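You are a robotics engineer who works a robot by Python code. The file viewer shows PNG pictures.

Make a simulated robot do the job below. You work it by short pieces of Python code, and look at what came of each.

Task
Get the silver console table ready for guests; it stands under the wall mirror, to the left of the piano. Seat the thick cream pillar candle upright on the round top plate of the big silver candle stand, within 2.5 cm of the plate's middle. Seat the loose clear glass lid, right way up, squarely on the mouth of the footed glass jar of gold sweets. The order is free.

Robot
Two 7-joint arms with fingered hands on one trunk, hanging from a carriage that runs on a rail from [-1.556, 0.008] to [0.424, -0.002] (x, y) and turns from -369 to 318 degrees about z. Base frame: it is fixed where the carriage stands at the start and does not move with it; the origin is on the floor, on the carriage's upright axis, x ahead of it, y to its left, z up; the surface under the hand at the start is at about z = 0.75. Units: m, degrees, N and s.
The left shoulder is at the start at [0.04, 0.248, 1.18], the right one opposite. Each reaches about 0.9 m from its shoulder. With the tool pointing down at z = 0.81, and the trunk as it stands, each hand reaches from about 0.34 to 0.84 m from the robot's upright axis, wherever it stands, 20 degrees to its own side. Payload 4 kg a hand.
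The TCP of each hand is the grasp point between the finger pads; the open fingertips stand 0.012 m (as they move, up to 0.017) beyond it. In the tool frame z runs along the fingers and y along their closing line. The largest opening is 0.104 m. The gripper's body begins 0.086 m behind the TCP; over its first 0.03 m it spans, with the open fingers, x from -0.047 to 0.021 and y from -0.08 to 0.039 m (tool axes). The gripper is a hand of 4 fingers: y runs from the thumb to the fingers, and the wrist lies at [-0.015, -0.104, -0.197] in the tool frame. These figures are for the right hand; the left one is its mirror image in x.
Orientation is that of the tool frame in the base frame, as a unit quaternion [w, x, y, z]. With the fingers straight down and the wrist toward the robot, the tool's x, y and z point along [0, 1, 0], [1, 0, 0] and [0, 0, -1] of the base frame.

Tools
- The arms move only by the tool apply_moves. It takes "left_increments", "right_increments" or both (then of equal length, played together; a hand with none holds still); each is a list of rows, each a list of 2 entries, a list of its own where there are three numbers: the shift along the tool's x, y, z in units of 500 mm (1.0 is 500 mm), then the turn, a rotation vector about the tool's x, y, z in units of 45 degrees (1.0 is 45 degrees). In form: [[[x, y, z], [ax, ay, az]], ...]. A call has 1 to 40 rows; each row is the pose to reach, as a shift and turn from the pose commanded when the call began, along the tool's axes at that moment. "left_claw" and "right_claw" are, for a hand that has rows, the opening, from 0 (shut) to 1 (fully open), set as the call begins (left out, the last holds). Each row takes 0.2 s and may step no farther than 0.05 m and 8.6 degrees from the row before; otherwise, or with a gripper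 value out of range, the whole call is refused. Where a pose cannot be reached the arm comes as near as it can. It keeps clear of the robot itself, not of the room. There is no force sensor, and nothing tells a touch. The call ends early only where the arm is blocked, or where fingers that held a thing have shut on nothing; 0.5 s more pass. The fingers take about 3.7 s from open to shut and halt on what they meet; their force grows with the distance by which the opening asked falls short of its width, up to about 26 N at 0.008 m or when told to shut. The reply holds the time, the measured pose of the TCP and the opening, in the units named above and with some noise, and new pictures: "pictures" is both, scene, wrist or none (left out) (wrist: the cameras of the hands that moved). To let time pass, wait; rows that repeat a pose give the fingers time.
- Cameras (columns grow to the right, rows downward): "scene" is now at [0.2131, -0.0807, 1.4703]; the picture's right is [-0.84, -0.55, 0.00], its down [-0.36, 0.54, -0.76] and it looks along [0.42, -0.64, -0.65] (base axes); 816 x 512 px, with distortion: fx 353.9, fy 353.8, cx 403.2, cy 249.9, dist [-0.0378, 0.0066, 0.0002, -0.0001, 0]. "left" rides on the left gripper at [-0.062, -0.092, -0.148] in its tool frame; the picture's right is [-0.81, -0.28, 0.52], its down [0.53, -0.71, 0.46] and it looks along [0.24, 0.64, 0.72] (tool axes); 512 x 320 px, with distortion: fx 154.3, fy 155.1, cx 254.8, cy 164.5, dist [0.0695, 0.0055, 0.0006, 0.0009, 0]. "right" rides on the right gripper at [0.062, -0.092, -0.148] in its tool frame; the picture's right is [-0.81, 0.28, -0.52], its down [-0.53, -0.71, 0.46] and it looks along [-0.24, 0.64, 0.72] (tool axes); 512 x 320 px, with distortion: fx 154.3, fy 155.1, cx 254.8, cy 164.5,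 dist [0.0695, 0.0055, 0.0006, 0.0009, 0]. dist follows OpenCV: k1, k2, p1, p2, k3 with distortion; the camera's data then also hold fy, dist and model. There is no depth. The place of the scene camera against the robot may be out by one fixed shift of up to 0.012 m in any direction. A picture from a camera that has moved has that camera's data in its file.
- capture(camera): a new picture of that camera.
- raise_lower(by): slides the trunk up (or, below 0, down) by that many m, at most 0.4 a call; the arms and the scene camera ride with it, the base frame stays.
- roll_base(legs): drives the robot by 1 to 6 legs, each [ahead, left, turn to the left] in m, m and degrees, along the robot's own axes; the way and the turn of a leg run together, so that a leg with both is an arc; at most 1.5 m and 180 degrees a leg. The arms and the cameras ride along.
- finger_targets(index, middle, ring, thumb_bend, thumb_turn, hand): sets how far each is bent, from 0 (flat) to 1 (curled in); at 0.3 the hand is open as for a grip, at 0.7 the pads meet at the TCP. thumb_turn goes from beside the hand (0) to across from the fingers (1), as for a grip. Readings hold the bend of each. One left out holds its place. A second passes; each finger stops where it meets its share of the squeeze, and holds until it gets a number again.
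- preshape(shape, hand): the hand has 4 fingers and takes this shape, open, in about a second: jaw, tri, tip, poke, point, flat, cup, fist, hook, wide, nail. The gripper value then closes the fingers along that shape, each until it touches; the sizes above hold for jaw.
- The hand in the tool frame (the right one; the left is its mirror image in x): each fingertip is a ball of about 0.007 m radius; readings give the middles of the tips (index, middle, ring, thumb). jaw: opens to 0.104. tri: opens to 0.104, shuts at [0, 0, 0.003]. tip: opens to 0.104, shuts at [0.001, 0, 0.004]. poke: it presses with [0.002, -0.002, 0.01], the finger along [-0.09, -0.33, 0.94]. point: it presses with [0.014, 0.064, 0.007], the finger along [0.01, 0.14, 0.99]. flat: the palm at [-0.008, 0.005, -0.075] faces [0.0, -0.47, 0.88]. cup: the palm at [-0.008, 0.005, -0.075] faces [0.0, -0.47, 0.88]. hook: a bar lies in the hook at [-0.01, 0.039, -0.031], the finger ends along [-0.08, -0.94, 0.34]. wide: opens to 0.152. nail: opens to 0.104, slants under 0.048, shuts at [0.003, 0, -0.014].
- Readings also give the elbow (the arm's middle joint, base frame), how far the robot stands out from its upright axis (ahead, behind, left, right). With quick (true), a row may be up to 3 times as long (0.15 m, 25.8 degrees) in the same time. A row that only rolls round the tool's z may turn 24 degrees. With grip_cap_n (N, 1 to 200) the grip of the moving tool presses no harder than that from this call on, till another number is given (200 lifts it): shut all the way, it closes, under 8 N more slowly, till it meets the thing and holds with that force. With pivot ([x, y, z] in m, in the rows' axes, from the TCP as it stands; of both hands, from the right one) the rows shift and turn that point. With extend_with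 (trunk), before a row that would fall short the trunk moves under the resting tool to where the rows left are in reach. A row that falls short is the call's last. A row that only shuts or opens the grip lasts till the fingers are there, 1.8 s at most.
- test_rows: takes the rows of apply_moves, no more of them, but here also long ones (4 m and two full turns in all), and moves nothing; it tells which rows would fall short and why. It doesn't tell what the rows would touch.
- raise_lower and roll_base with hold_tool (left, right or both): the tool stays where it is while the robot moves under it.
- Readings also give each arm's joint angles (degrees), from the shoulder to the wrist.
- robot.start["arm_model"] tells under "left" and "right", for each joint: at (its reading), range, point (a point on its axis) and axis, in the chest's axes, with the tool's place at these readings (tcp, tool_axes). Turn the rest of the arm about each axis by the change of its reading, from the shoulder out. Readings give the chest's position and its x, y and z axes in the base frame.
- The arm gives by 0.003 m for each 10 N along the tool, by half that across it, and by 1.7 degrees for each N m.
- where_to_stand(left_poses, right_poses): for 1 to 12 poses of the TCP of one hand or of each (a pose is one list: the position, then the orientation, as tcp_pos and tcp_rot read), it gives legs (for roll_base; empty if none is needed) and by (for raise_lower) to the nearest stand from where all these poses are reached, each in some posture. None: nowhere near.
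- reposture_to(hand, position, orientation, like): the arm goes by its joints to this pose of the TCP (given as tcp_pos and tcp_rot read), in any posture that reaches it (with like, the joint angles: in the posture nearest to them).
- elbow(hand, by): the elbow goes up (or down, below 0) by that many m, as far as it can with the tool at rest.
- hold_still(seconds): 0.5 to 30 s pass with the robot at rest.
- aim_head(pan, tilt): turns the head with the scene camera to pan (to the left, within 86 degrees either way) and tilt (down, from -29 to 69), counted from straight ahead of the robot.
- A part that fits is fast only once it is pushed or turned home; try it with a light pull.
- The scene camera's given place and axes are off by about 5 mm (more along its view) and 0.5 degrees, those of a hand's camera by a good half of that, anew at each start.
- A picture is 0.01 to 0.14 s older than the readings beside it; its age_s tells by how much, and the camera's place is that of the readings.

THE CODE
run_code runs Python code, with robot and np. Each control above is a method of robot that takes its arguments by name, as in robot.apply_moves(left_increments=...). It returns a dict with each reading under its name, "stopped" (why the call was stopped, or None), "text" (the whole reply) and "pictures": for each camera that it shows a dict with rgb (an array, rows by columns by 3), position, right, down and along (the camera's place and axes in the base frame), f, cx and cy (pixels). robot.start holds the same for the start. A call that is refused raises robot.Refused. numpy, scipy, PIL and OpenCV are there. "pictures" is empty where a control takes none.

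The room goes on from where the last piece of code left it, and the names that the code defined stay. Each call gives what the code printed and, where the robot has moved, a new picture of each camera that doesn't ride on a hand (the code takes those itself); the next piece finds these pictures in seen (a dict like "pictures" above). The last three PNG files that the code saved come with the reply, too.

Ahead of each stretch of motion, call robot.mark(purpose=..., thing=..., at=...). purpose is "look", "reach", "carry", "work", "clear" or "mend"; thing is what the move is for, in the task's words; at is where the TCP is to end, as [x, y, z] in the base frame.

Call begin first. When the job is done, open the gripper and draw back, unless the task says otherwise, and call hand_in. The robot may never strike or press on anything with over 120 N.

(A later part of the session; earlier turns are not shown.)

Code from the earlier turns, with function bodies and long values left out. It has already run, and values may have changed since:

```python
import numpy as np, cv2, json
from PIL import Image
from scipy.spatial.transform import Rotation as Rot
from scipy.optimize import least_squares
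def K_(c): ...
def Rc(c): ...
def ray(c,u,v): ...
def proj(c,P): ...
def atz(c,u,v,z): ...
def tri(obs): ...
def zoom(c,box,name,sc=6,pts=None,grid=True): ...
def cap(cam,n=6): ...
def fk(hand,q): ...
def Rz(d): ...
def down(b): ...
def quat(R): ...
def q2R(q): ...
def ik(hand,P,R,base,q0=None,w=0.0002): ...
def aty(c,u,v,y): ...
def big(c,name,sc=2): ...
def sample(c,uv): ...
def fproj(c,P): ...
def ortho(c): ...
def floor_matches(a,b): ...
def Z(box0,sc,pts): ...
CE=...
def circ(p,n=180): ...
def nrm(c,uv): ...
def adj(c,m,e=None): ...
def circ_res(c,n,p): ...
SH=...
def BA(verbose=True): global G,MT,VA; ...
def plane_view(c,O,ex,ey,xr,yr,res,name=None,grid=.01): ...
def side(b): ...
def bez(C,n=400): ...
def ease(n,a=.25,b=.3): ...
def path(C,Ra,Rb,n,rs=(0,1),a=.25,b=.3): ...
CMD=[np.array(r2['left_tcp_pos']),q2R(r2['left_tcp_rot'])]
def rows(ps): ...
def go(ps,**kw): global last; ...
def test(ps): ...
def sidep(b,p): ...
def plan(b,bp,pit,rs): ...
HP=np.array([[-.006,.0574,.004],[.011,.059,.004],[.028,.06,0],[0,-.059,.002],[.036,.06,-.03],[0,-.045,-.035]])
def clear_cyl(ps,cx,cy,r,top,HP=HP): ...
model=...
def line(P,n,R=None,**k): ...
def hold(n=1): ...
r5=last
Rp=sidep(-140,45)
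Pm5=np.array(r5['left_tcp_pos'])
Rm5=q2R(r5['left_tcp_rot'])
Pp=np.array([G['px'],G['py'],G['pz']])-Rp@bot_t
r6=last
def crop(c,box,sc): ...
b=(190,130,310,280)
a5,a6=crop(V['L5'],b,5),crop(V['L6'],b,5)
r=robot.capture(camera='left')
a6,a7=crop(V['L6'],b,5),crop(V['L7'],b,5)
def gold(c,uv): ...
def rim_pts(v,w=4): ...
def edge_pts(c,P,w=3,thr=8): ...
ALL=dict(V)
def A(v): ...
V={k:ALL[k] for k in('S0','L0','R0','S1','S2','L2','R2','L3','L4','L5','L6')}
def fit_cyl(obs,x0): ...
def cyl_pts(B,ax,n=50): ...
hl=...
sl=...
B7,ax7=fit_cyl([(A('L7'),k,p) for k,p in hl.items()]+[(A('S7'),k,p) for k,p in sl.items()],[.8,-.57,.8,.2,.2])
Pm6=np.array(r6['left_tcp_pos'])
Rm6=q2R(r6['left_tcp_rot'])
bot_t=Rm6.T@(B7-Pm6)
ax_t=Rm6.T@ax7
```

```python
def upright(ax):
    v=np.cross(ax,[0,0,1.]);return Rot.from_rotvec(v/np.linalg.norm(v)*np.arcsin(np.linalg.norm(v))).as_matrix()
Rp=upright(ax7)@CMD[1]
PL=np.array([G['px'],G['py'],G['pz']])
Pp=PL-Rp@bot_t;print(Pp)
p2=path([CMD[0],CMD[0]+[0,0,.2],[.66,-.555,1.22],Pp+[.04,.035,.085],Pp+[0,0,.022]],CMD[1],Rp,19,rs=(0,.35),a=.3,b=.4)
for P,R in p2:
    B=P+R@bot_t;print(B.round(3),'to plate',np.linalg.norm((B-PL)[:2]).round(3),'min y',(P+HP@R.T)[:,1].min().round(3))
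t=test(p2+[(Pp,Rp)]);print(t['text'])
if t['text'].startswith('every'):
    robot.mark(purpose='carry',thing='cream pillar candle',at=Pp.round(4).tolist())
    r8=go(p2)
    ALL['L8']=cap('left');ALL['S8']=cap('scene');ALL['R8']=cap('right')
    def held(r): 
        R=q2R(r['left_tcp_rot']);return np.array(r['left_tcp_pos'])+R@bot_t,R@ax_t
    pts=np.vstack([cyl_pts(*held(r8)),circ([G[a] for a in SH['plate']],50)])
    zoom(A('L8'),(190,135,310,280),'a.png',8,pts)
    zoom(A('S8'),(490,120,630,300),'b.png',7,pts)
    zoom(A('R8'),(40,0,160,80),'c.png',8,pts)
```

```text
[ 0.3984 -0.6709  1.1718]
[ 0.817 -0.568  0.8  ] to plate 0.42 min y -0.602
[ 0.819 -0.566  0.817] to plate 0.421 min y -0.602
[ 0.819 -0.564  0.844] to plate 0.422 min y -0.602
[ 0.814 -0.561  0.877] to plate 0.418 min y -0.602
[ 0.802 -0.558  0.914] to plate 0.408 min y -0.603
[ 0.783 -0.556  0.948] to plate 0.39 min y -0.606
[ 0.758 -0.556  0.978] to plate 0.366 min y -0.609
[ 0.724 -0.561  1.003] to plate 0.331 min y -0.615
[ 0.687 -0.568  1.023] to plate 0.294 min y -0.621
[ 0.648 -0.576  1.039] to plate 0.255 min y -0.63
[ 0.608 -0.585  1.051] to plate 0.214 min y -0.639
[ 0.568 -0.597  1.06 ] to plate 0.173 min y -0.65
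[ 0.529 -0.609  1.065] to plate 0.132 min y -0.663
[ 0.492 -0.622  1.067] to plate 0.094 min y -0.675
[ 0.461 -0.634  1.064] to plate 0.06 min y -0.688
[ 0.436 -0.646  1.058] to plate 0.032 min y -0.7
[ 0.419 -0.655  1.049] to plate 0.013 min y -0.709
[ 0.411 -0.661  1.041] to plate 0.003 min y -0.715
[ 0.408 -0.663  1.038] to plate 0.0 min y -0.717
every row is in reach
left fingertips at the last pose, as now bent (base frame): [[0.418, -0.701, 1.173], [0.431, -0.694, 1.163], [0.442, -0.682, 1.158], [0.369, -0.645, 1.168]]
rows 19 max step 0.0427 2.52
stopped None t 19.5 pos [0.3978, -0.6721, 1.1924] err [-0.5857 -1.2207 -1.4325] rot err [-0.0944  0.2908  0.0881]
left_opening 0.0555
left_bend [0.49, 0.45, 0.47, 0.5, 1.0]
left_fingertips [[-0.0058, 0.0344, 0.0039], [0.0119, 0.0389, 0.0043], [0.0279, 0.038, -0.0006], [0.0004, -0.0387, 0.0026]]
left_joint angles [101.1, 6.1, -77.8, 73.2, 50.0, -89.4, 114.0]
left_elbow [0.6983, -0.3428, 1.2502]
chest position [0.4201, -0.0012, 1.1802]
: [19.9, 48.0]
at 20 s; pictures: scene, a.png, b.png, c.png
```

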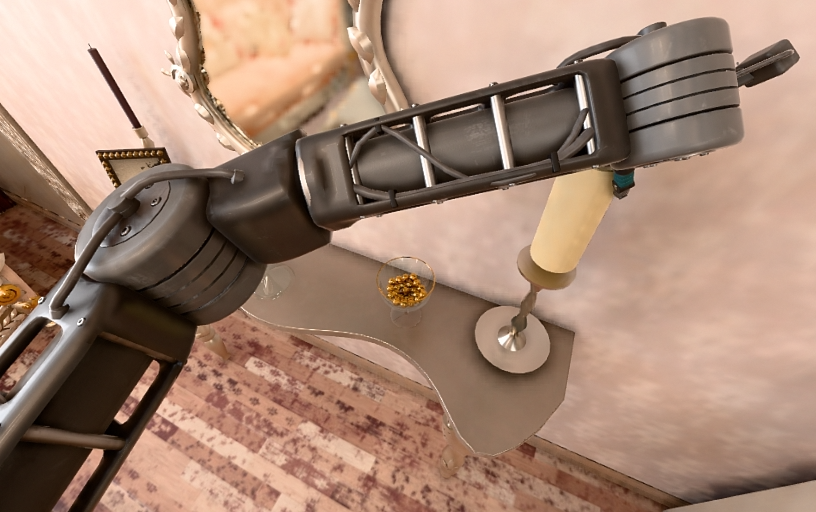

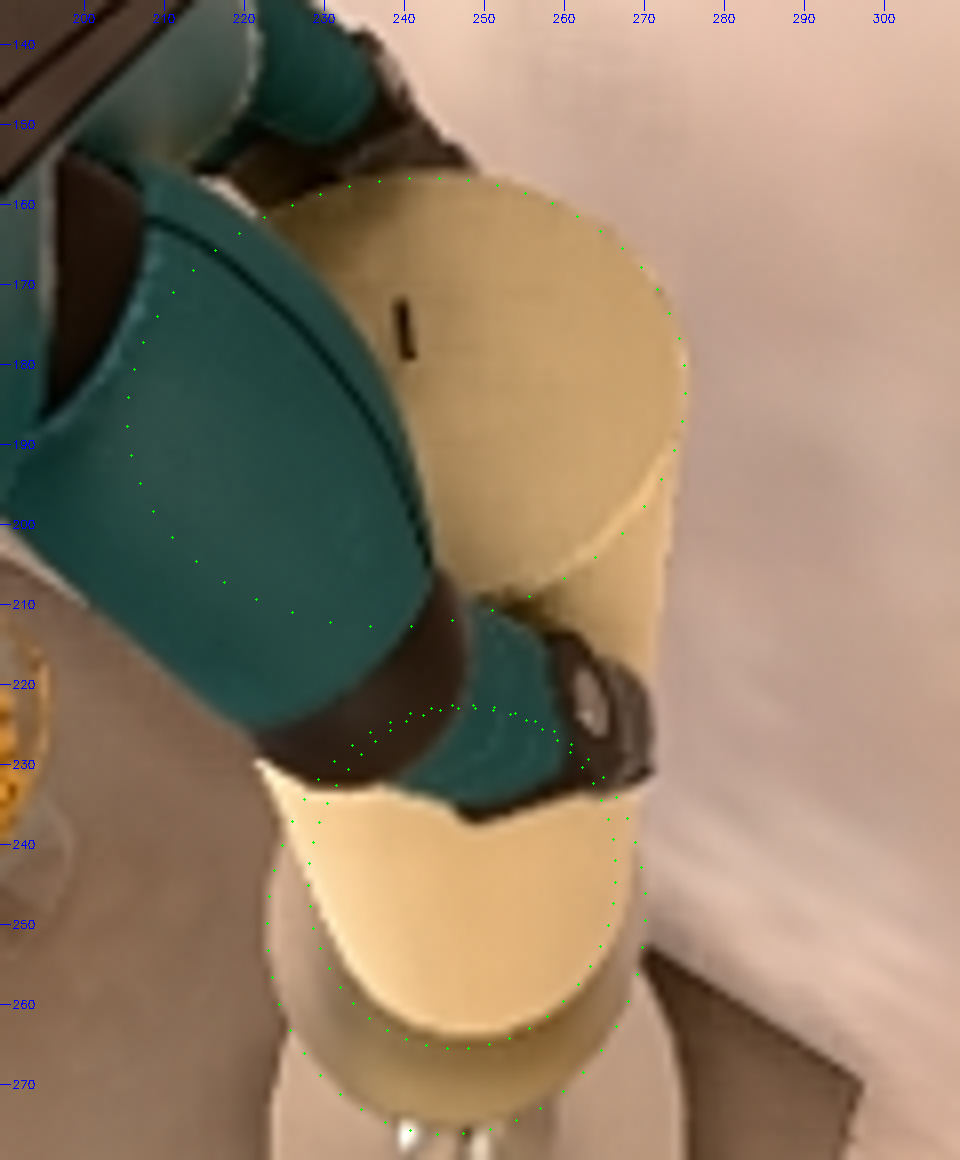

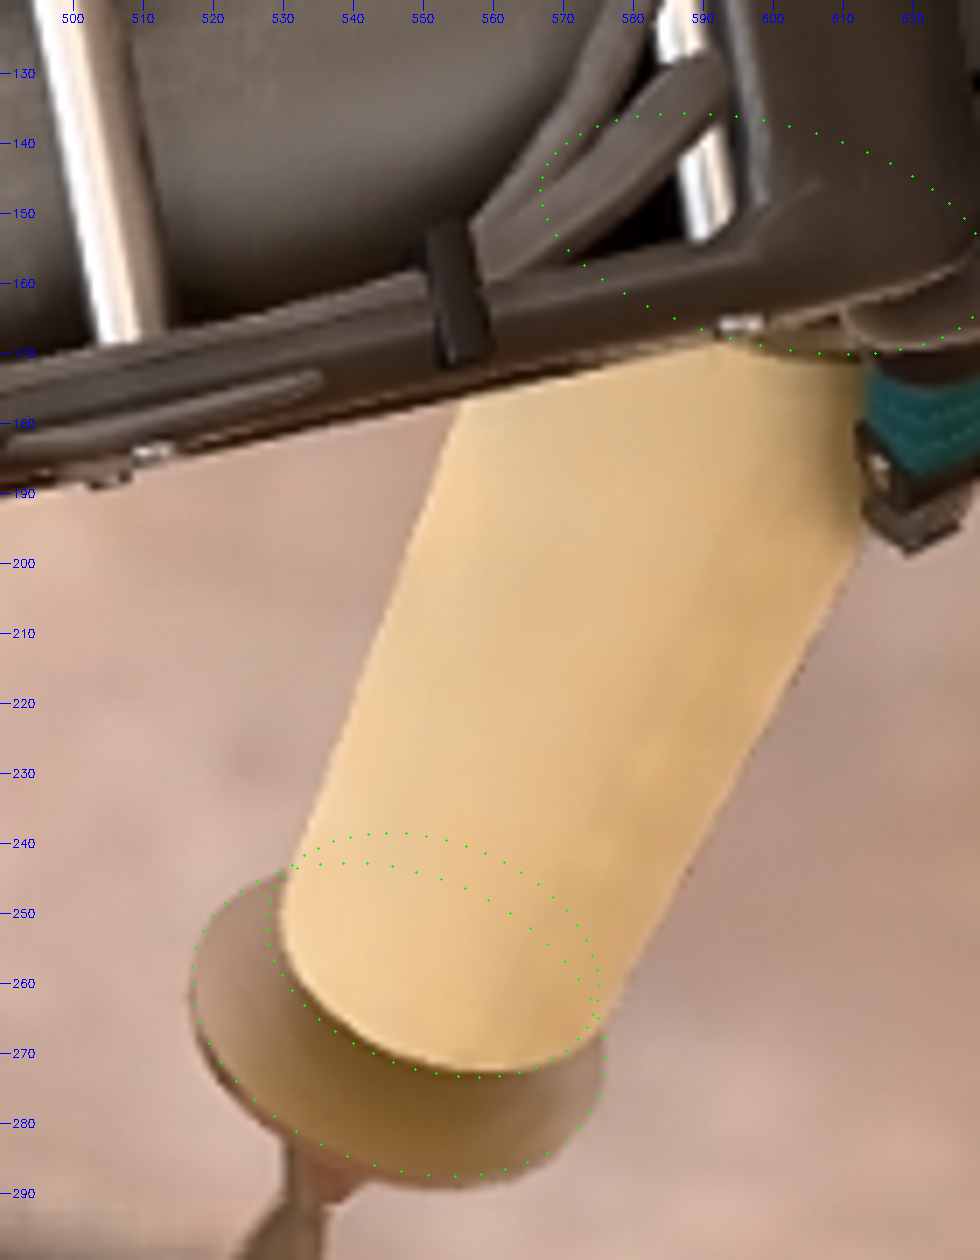

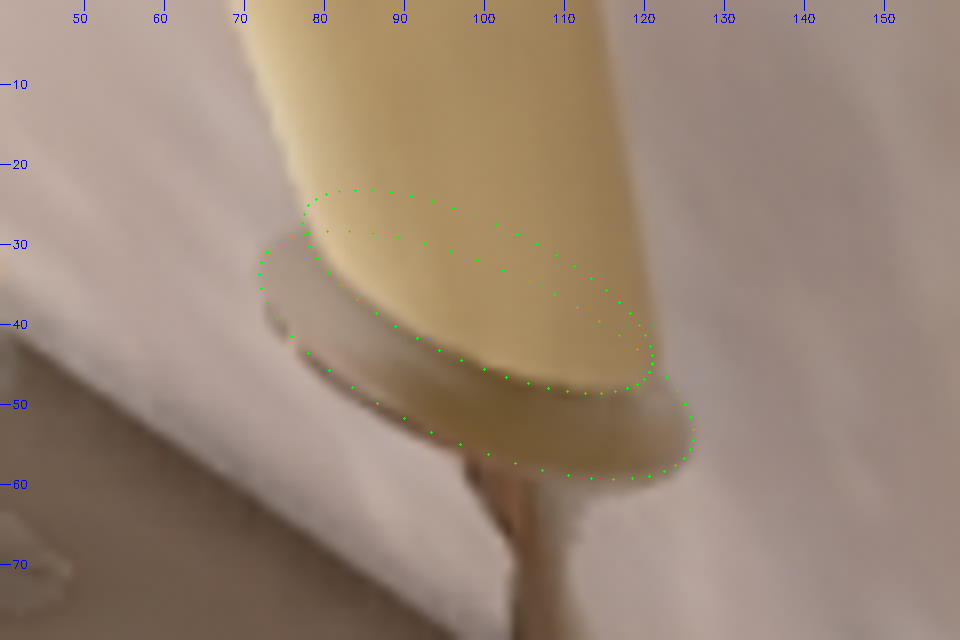

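```python
hl={'top':Z((190,135),8,[(280,208),(350,182),(430,171),(520,185),(610,235),(668,300),(690,380),(668,472),(610,540),(530,590)]),
'bot':Z((190,135),8,[(345,970),(395,1018),(465,1035),(540,1021),(595,980),(625,920)]),
'side':Z((190,135),8,[(265,780),(290,845),(318,915),(680,505),(667,590),(660,650),(642,815),(633,875)])}
sl={'bot':Z((490,120),7,[(288,965),(335,1020),(400,1055),(480,1071),(545,1064),(592,1037)]),
'side':Z((490,120),7,[(450,425),(385,610),(310,815),(840,595),(750,760),(650,940)])}
rl={'bot':Z((40,0),8,[(340,275),(410,325),(490,366),(580,387),(640,380)]),'side':Z((40,0),8,[(235,20),(285,165),(612,30),(645,240)])}
B8,ax8=fit_cyl([(A(v),k,p) for v,d in(('L8',hl),('S8',sl),('R8',rl)) for k,p in d.items()],[.408,-.663,1.037,0,0])
print('offset',B8-PL,'pred',held(r8))
Pm8=np.array(r8['left_tcp_pos']);Rm8=q2R(r8['left_tcp_rot'])
bot_t=Rm8.T@(B8-Pm8);ax_t=Rm8.T@ax8
pts=np.vstack([cyl_pts(B8,ax8),circ([G[a] for a in SH['plate']],50)])
zoom(A('S8'),(490,160,630,300),'b.png',6,pts)
zoom(A('S8'),(235,250,310,315),'c.png',14)
```

```text
bottom [ 0.4045 -0.666   1.0375] axis [0.0159 0.0104 0.9998] tilt 1.09 rms 0.4
offset [-0.0039 -0.0031  0.0219] pred (array([ 0.407 , -0.6644,  1.0361]), array([0.0044, 0.0003, 1.    ]))
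at 20 s; pictures: b.png, c.png
```

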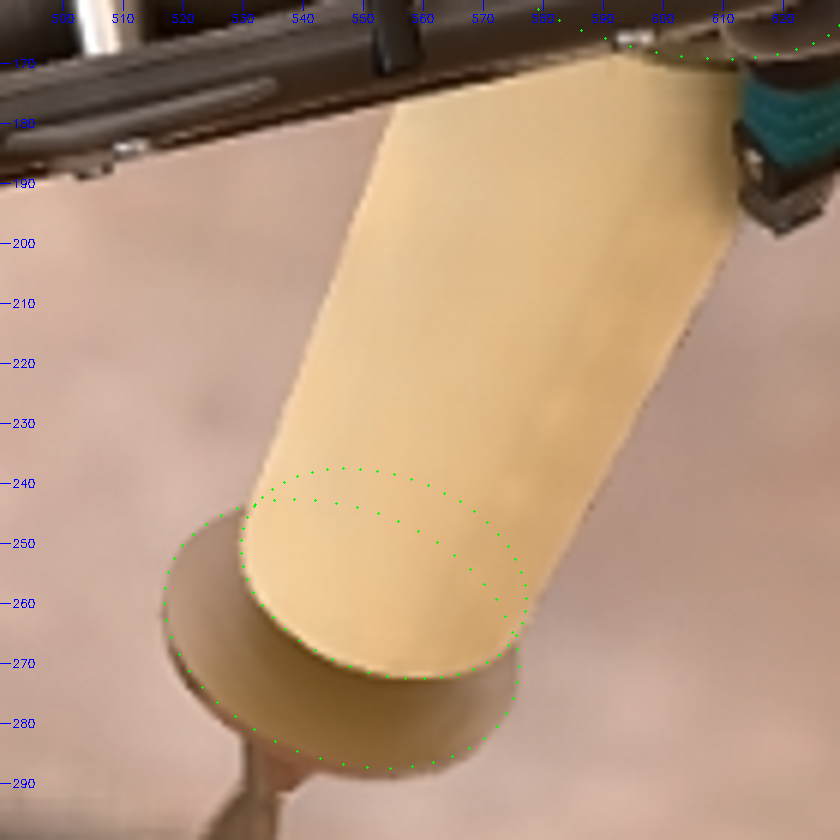

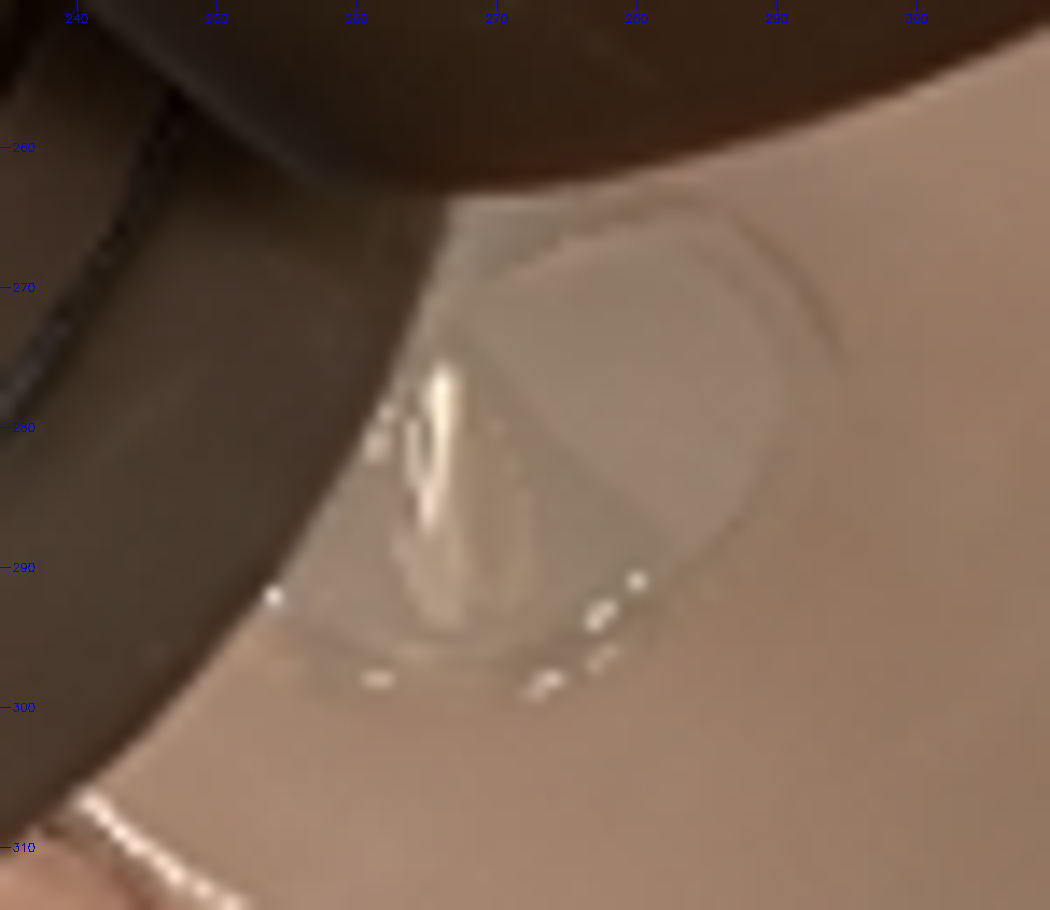

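```python
U=upright(ax8);Rp=U@CMD[1]
Pp=CMD[0]+((PL-[0,0,.0015])-U@Rm8@bot_t-Pm8);print(Pp-CMD[0])
r9=go(path([CMD[0],Pp+[0,0,.01],Pp],CMD[1],Rp,5,rs=(0,.6),a=.2,b=.7))
ALL['L9']=cap('left');ALL['S9']=cap('scene');ALL['R9']=cap('right')
print(held(r9)[0]-PL)
pts=np.vstack([cyl_pts(PL,np.array([0,0,1.])),circ([G[a] for a in SH['plate']],50)])
zoom(A('L9'),(190,135,310,290),'a.png',6,pts)
zoom(A('S9'),(490,160,630,300),'b.png',7,pts)
zoom(A('R9'),(40,0,160,80),'c.png',8,pts)
```

```text
[ 0.0014  0.0015 -0.0236]
rows 5 max step 0.0069 0.53
stopped None t 20.8 pos [0.4003, -0.672, 1.1715] err [ 0.4923 -2.616   1.304 ] rot err [-0.3358  0.0563  0.1304]
left_opening 0.0555
left_bend [0.49, 0.45, 0.47, 0.5, 1.0]
left_fingertips [[-0.0058, 0.0344, 0.0039], [0.0119, 0.0389, 0.0043], [0.0279, 0.038, -0.0006], [0.0004, -0.0391, 0.0033]]
left_joint angles [99.4, 6.6, -78.8, 74.9, 48.7, -89.4, 114.7]
left_elbow [0.7021, -0.3408, 1.2379]
chest position [0.4201, -0.0016, 1.1803]
: [19.9, 48.0]
[ 0.0017 -0.002   0.0012]
at 21 s; pictures: scene, a.png, b.png, c.png
```

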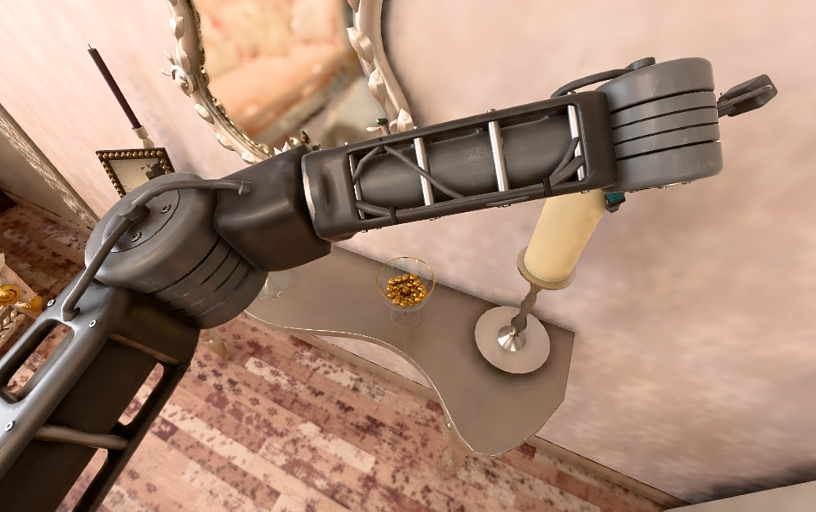

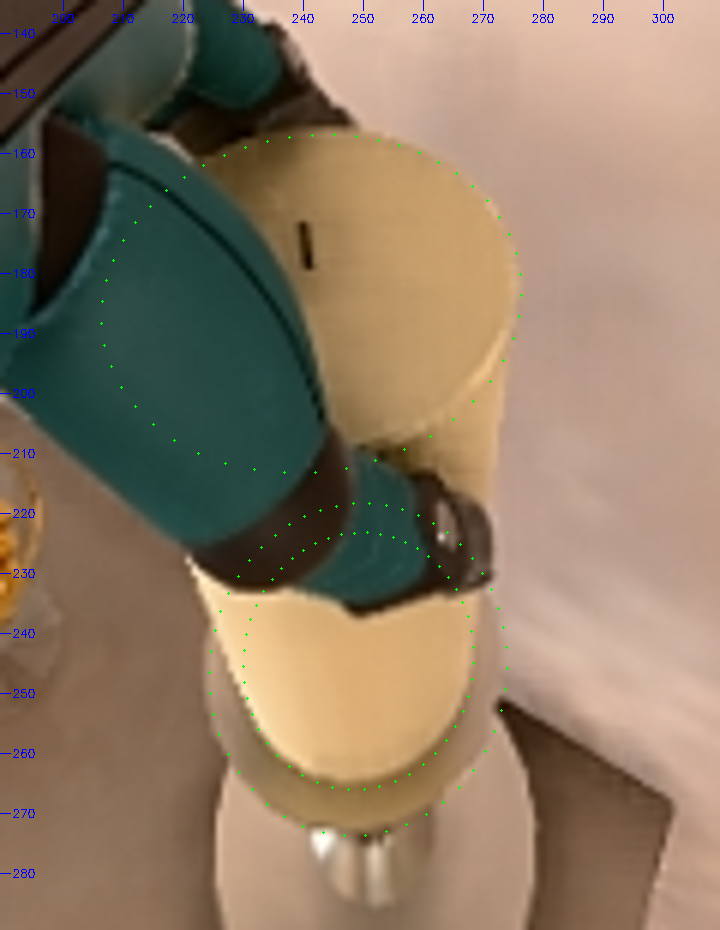

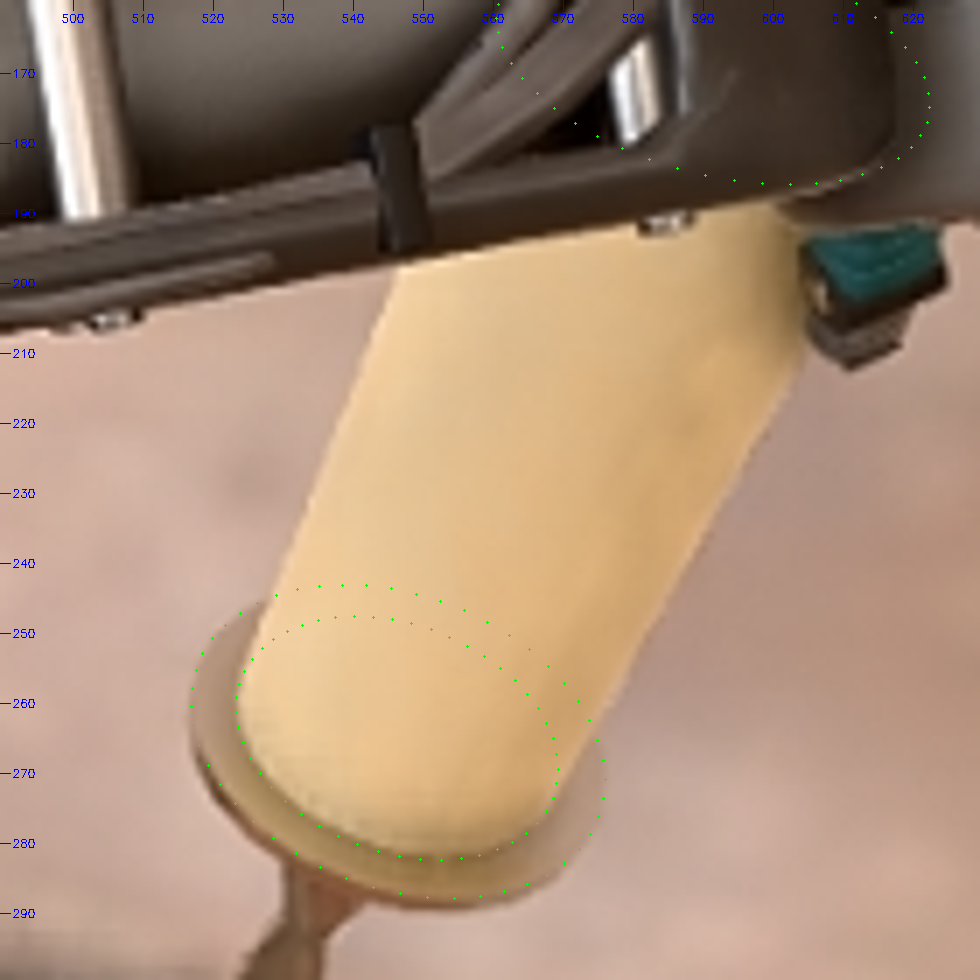

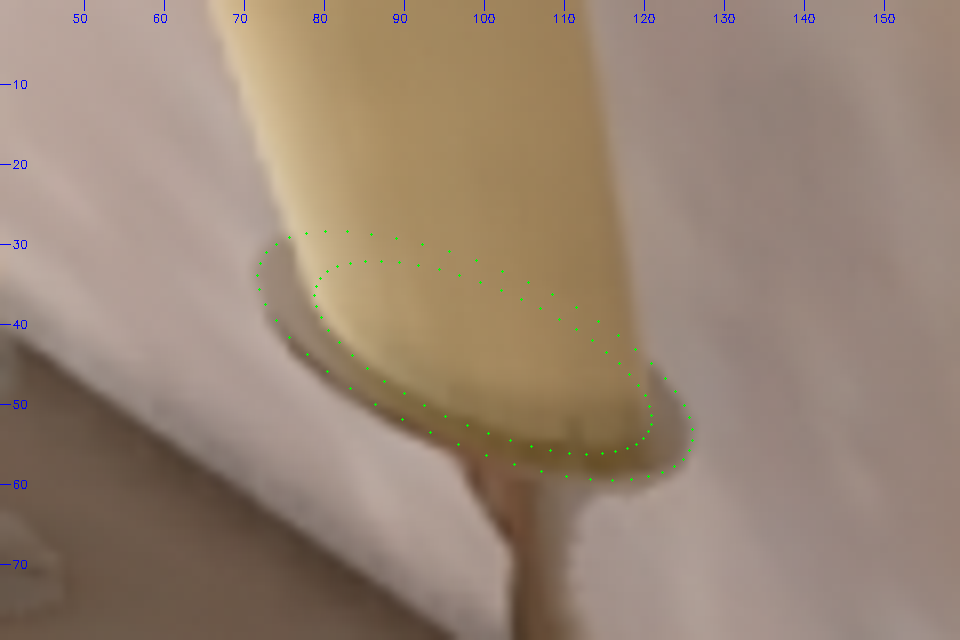

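```python
robot.mark(purpose='clear',thing='cream pillar candle',at=(CMD[0]-CMD[1][:,2]*.09).round(4).tolist())
r10=go(hold(1),left_claw=.97)
ALL['L10']=cap('left');ALL['S10']=cap('scene')
zoom(A('L10'),(190,135,310,290),'a.png',5,pts)
def enh(im,k=2.5):
    im=im.astype(float);m=np.median(im.reshape(-1,3),0);return np.clip((im-m)*k+128,0,255).astype(np.uint8)
def upview(v,O,res=.0003,xr=(-.085,.085),yr=(-.12,.08),k=3):
    c=dict(A(v));d=np.array(O)-c['position'];d[2]=0;d/=np.linalg.norm(d);ex=np.cross(d,[0,0,1.])
    m=np.median(plane_view(c,O,ex,[0,0,-1],(-.05,.05),(-.05,.03),.001,grid=None).reshape(-1,3),0)
    c['f32']=((c['f32']-m)*k+128).astype(np.float32)
    return plane_view(c,O,ex,[0,0,-1],xr,yr,res)
def flat(v,O,res=.0003,w=.09,k=3):
    c=dict(A(v));m=np.median(plane_view(c,O,[-1,0,0],[0,1,0],(-.05,.05),(-.05,.05),.001,grid=None).reshape(-1,3),0)
    c['f32']=((c['f32']-m)*k+128).astype(np.float32)
    return plane_view(c,O,[-1,0,0],[0,1,0],(-w,w),(-w,w),res)
O=[.975,-.583,.758]
Image.fromarray(np.hstack([upview(v,O) for v in('S0','S2','S7')])).save('b.png')
Image.fromarray(np.hstack([flat(v,O) for v in('S2','S7','S8')])).save('c.png')
```

```text
rows 1 max step 0 0
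stopped None t 22.0 pos [0.3997, -0.6704, 1.1705] err [-0.1077 -1.016   0.304 ] rot err [-0.1316  0.1392  0.0743]
left_opening 0.103
left_bend [0.3, 0.31, 0.31, 0.31, 0.97]
left_fingertips [[-0.0054, 0.0579, 0.0035], [0.012, 0.0572, 0.004], [0.0276, 0.0577, 0.0], [0.0, -0.059, 0.0024]]
left_joint angles [99.3, 6.5, -78.8, 74.9, 48.6, -89.5, 114.8]
left_elbow [0.7026, -0.3417, 1.2371]
chest position [0.42, -0.0017, 1.1802]
: [19.9, 48.0]
at 22 s; pictures: scene, a.png, b.png, c.png
```

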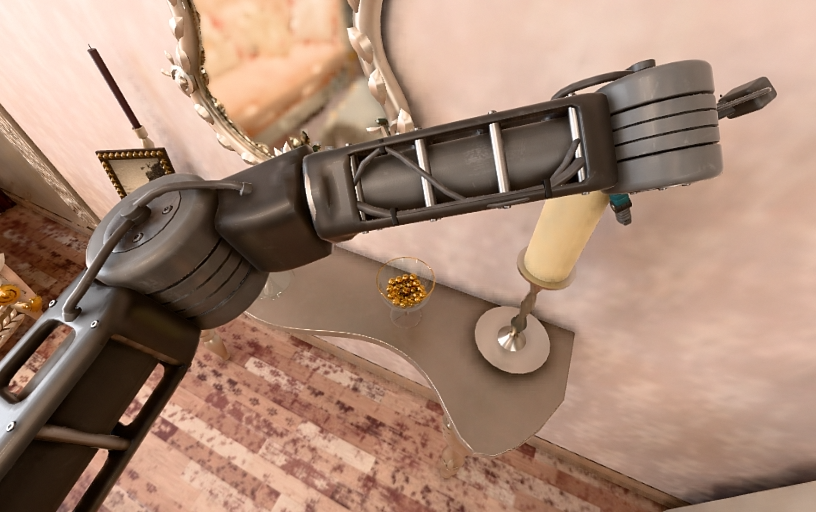

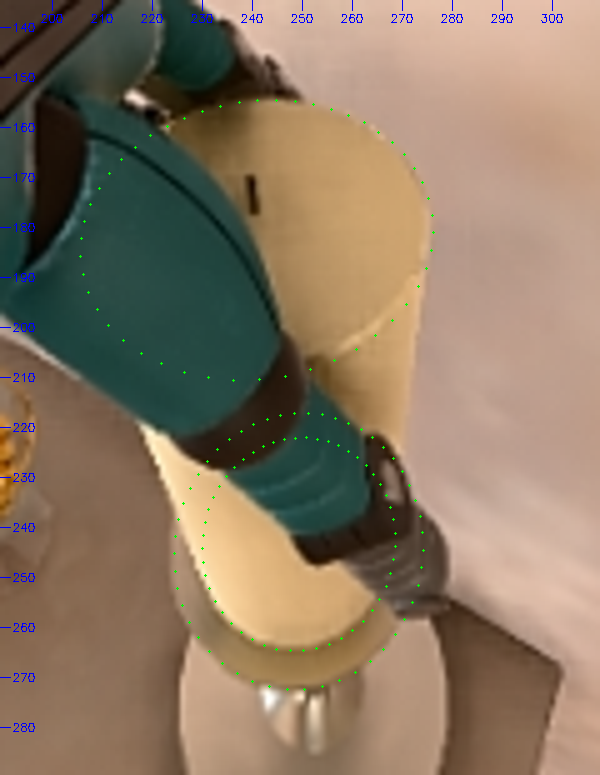

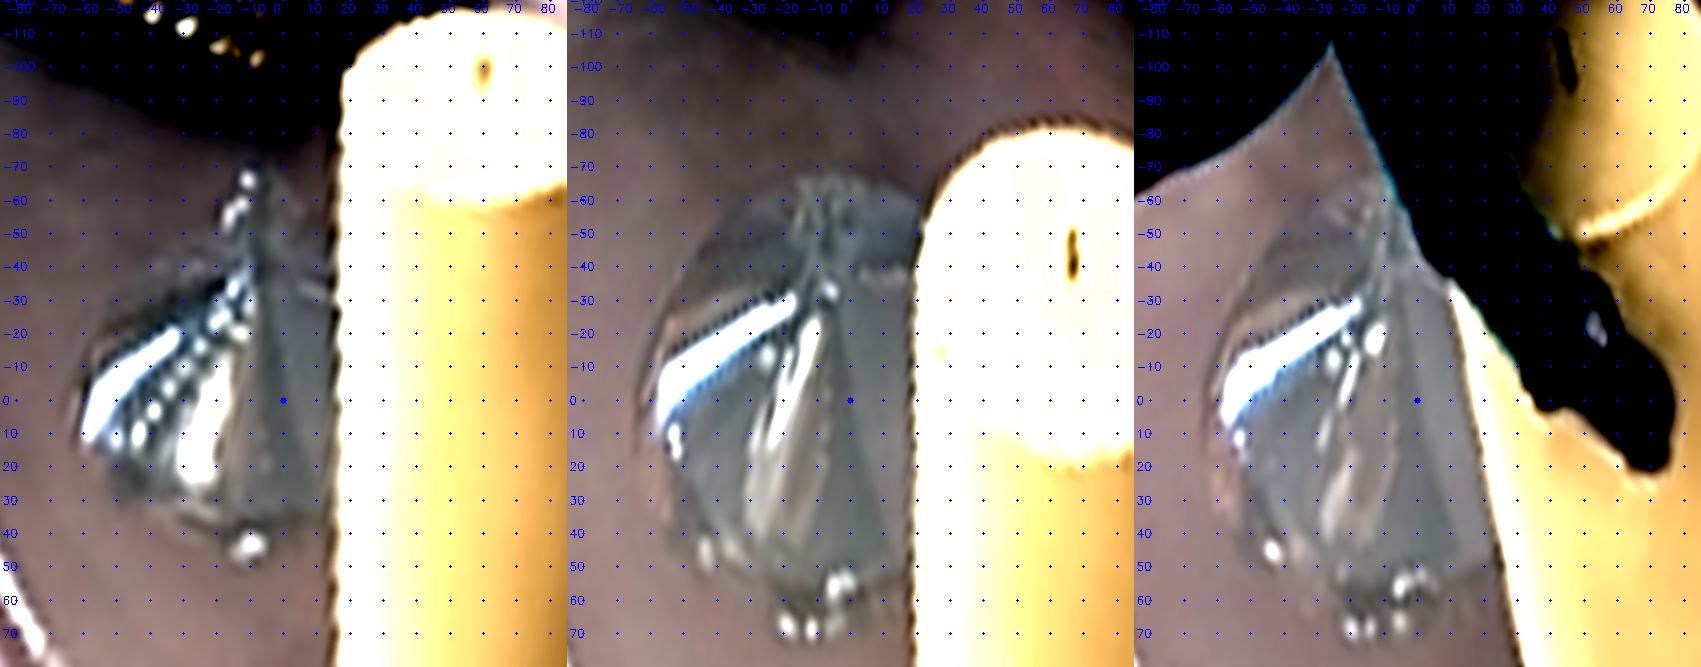

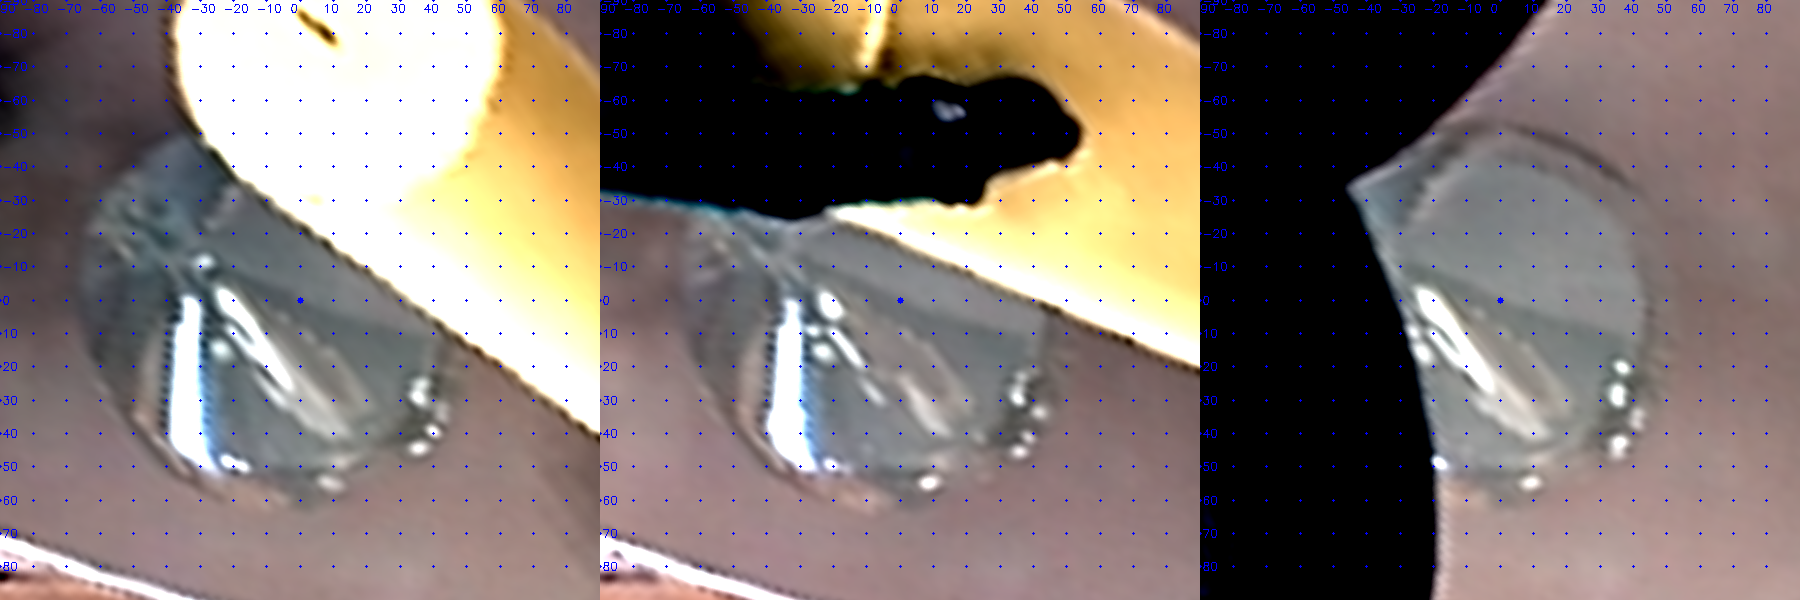

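```python
LID=np.array([.981,-.578]);Rl=down(-70)
pa=line(CMD[0]+[.062,.062,.045],5,a=.6,b=.2)
Pk=np.r_[LID,.815]-Rl@[.0025,0,0];Ph=Pk+[0,0,.06]
pb=path([pa[-1][0],[.60,-.50,1.22],[.86,-.54,1.08],Ph+[0,0,.13],Ph],CMD[1],Rl,19,rs=(0,.85),a=.2,b=.35)
print('candle',clear_cyl(hold(1)+pa,G['px'],G['py'],G['cr'],1.2,HP[:4]),clear_cyl(pa[-1:]+pb,G['px'],G['py'],G['cr'],1.2))
print('small frame corners',tri([(A('S3'),244,193),(A('L3'),610/3,321/3)]),tri([(A('S3'),192,193),(A('L3'),441/3,279/3)]))
print('flower',tri([(A('S3'),293,171),(A('L3'),833/3,293/3)]))
Pj=np.array([G['jx'],G['jy'],.95])
t=test(pa+pb+[(Pk,Rl),(Pk+[0,0,.1],Rl),(Pj+[.1,.02,.06],Rl),(Pj,Rl)]);print(t['text'])
if t['text'].startswith('every'):
    robot.mark(purpose='clear',thing='cream pillar candle',at=pa[-1][0].round(4).tolist())
    go(pa)
    robot.mark(purpose='reach',thing='clear glass lid',at=Pk.round(4).tolist())
    r11=go(pb,left_claw=.5)
    ALL['L11']=cap('left',10);ALL['S11']=cap('scene',10)
    zoom(A('L11'),(225,150,355,280),'a.png',9)
    Image.fromarray(np.hstack([flat(v,np.r_[LID,.755],k=2.5) for v in('L11','S11')])).save('b.png')
    Image.fromarray(np.hstack([upview(v,np.r_[LID,.75],k=2.5) for v in('L11','S11','S0')])).save('c.png')
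```

```text
candle 0.0121 0.0481
small frame corners (array([ 1.0972, -0.6909,  0.9113]), [array([-0.7, -0.5]), array([0.5, 0.7])]) (array([ 1.2111, -0.6382,  0.9119]), [array([0.4, 0. ]), array([-0.5, -0.2])])
flower (array([ 0.9392, -0.7165,  0.9966]), [array([1.9, 2.5]), array([-0.9, -3.5])])
every row is in reach
left fingertips at the last pose, as now bent (base frame): [[0.656, -0.691, 0.947], [0.673, -0.685, 0.946], [0.688, -0.679, 0.95], [0.621, -0.579, 0.948]]
rows 5 max step 0.0271 0.0
stopped None t 23.5 pos [0.4595, -0.6064, 1.2171] err [-2.3077  0.984   1.904 ] rot err [-0.364   0.0425  0.0282]
left_opening 0.0988
left_bend [0.31, 0.31, 0.31, 0.33, 0.97]
left_fingertips [[-0.0054, 0.0579, 0.0035], [0.012, 0.0572, 0.004], [0.0276, 0.0577, 0.0], [0.0, -0.059, 0.0024]]
left_joint angles [102.4, 19.5, -74.7, 93.4, 54.1, -97.7, 116.5]
left_elbow [0.7763, -0.3204, 1.2539]
chest position [0.42, -0.0017, 1.1802]
: [19.9, 48.0]
rows 19 max step 0.0443 3.06
stopped None t 28.4 pos [0.9786, -0.5784, 0.8762] err [-0.0508  0.4551  1.2   ] rot err [ 0.0199 -0.1128  0.0359]
left_opening 0.0515
left_bend [0.5, 0.5, 0.5, 0.5, 1.0]
left_fingertips [[-0.0055, 0.0335, 0.0044], [0.0107, 0.0327, 0.0035], [0.0273, 0.0336, -0.0001], [0.0011, -0.0339, 0.0029]]
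left_joint angles [73.0, 70.8, -84.4, 83.4, 62.8, -47.8, 39.2]
left_elbow [0.9753, -0.1312, 1.1433]
chest position [0.42, -0.0016, 1.1811]
: [19.9, 48.0]
at 28 s; pictures: scene, a.png, b.png, c.png
```

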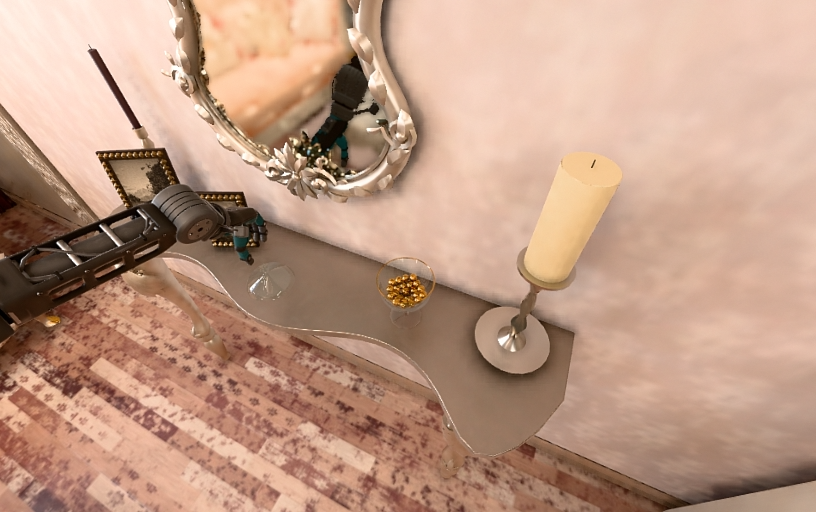

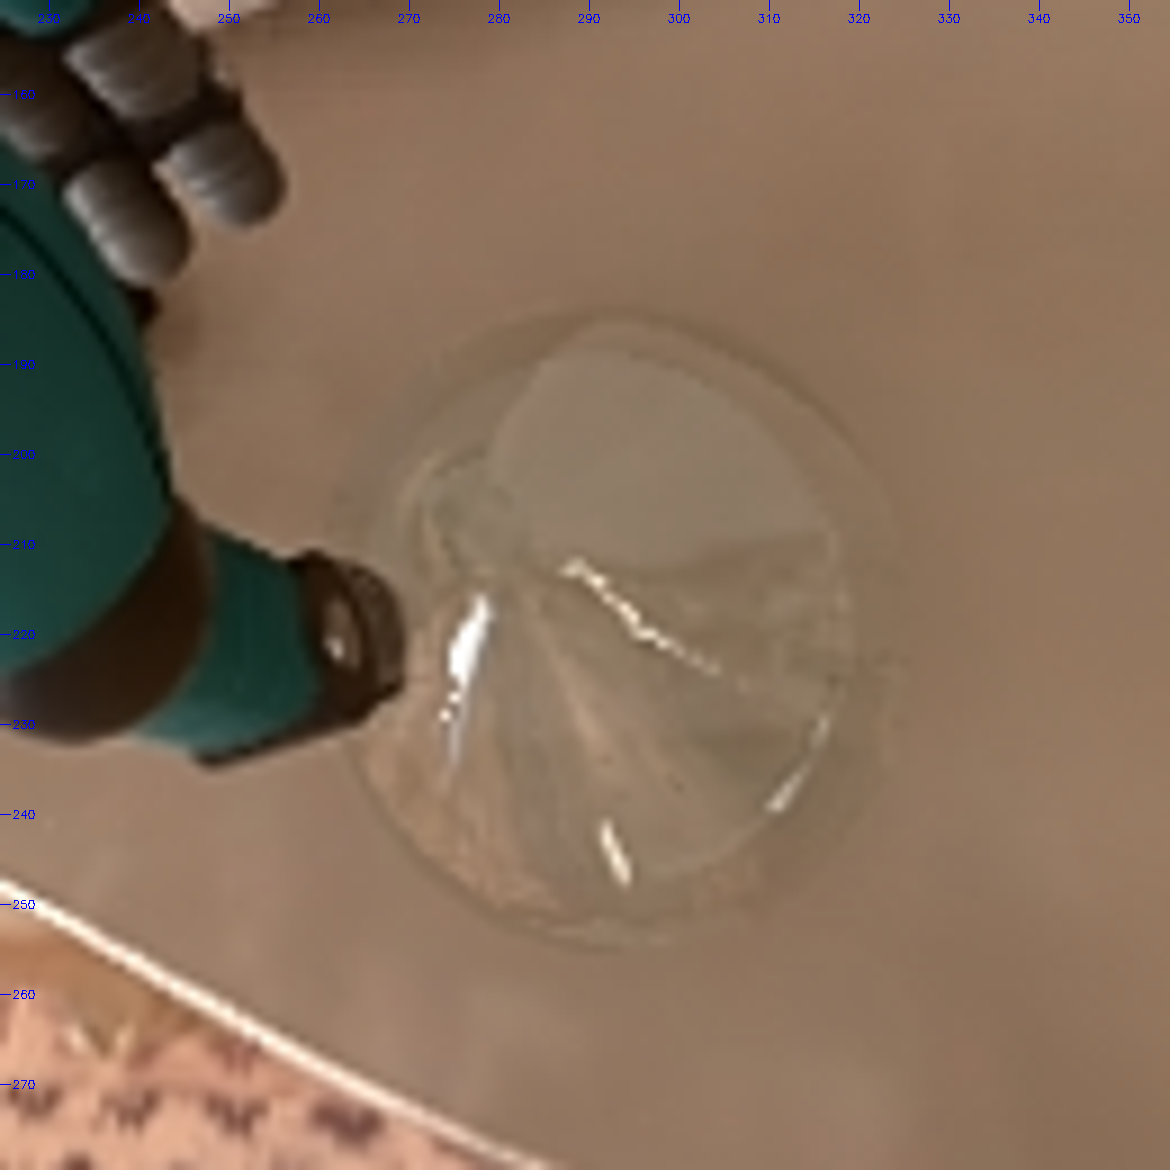

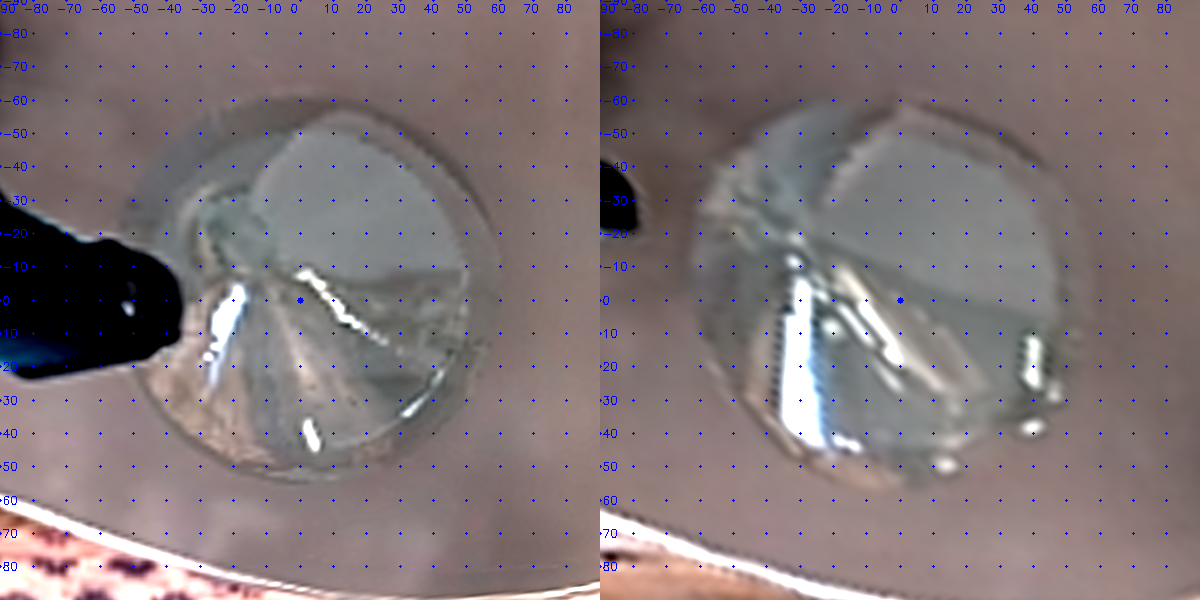

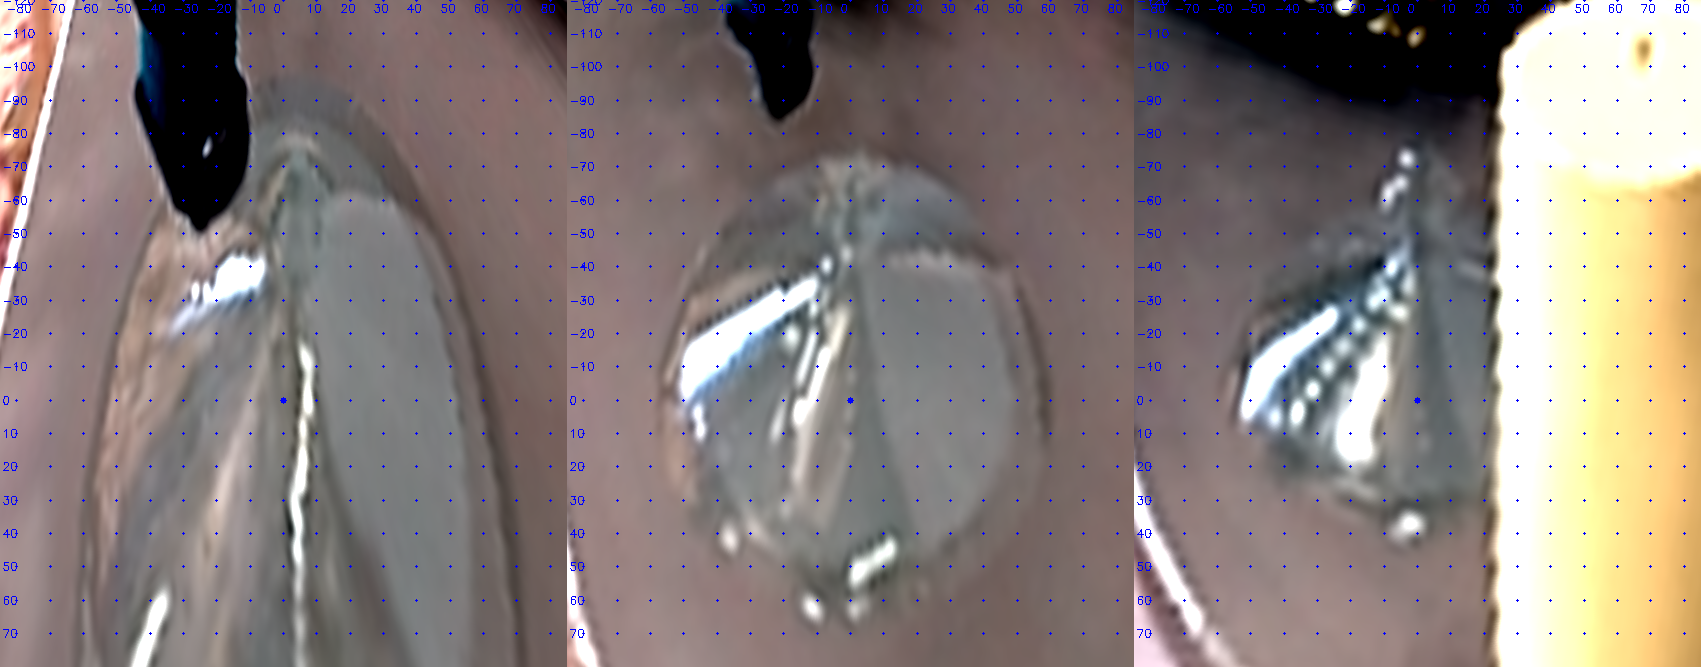

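```python
def tips(r): return np.array(r['left_tcp_pos'])+np.array(r['left_fingertips'])@q2R(r['left_tcp_rot']).T
def ball(c,P,rad,n=20):
    d=P-c['position'];d/=np.linalg.norm(d);e1=np.cross(d,[0,0,1.]);e1/=np.linalg.norm(e1);e2=np.cross(d,e1);a=np.linspace(0,2*np.pi,n)[:,None];return P+rad*(np.cos(a)*e1+np.sin(a)*e2)
def flatpts(v,O,px,res=.0003,w=.09):
    p=np.array(px,float)*res-w;return fproj(A(v),np.array(O)+np.c_[-p[:,0],p[:,1],0*p[:,0]])
O=np.r_[LID,.755]
eL=flatpts('L11',O,[(300,93),(380,103),(450,153),(490,220),(500,290),(480,375),(420,446),(310,484),(220,464),(150,405),(120,235),(160,158),(225,109)])
eS=flatpts('S11',O,[(300,98),(380,117),(450,170),(490,290),(450,410),(300,492),(200,468),(130,405),(92,290),(115,195),(200,112)])
for nm,obs in(('L',[('L11',eL)]),('S',[('S11',eS)])):
  for zz in(.753,.758,.763):
    s_=least_squares(lambda x:np.concatenate([circ_res(A(v),nrm(A(v),e),np.array([x[0],x[1],zz,x[2]])) for v,e in obs]),[.98,-.58,.058],x_scale=.01);print(nm,zz,s_.x,np.std(s_.fun))
c=A('L11');kn=np.array([.978,-.581,.809])
ce=dict(c);ce['rgb']=np.clip((c['f32']-np.median(c['f32'][190:240,270:320].reshape(-1,3),0))*2+150,0,255).astype(np.uint8)
zoom(ce,(225,155,305,240),'a.png',14,np.vstack([ball(c,p,.007) for p in tips(r11)]+[ball(c,kn,.0095),[kn+[0,0,.016],kn,kn-[0,0,.015]]]))
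zoom(c,(0,0,512,320),'b.png',3,np.vstack([model(),circ([.978,-.581,.756,.058],40)]),grid=False)
print(q2R(r11['left_tcp_rot']).T@(ALL['L11']['position']-r11['left_tcp_pos']),q2R(r8['left_tcp_rot']).T@(ALL['L8']['position']-r8['left_tcp_pos']),q2R(r6['left_tcp_rot']).T@(ALL['L6']['position']-r6['left_tcp_pos']))
```

```text
L 0.753 [ 0.9799 -0.5823  0.0591] 0.20880344928145503
L 0.758 [ 0.9781 -0.5811  0.058 ] 0.20880344939967527
L 0.763 [ 0.9764 -0.5798  0.0569] 0.20880344927841732
S 0.753 [ 0.9852 -0.5812  0.0597] 0.217357445040404
S 0.758 [ 0.9814 -0.5788  0.0593] 0.2173574445314621
S 0.763 [ 0.9777 -0.5764  0.0589] 0.21735744504463428
[-0.0631 -0.0912 -0.148 ] [-0.0632 -0.0919 -0.1493] [-0.0621 -0.0912 -0.1477]
at 28 s; pictures: a.png, b.png
```

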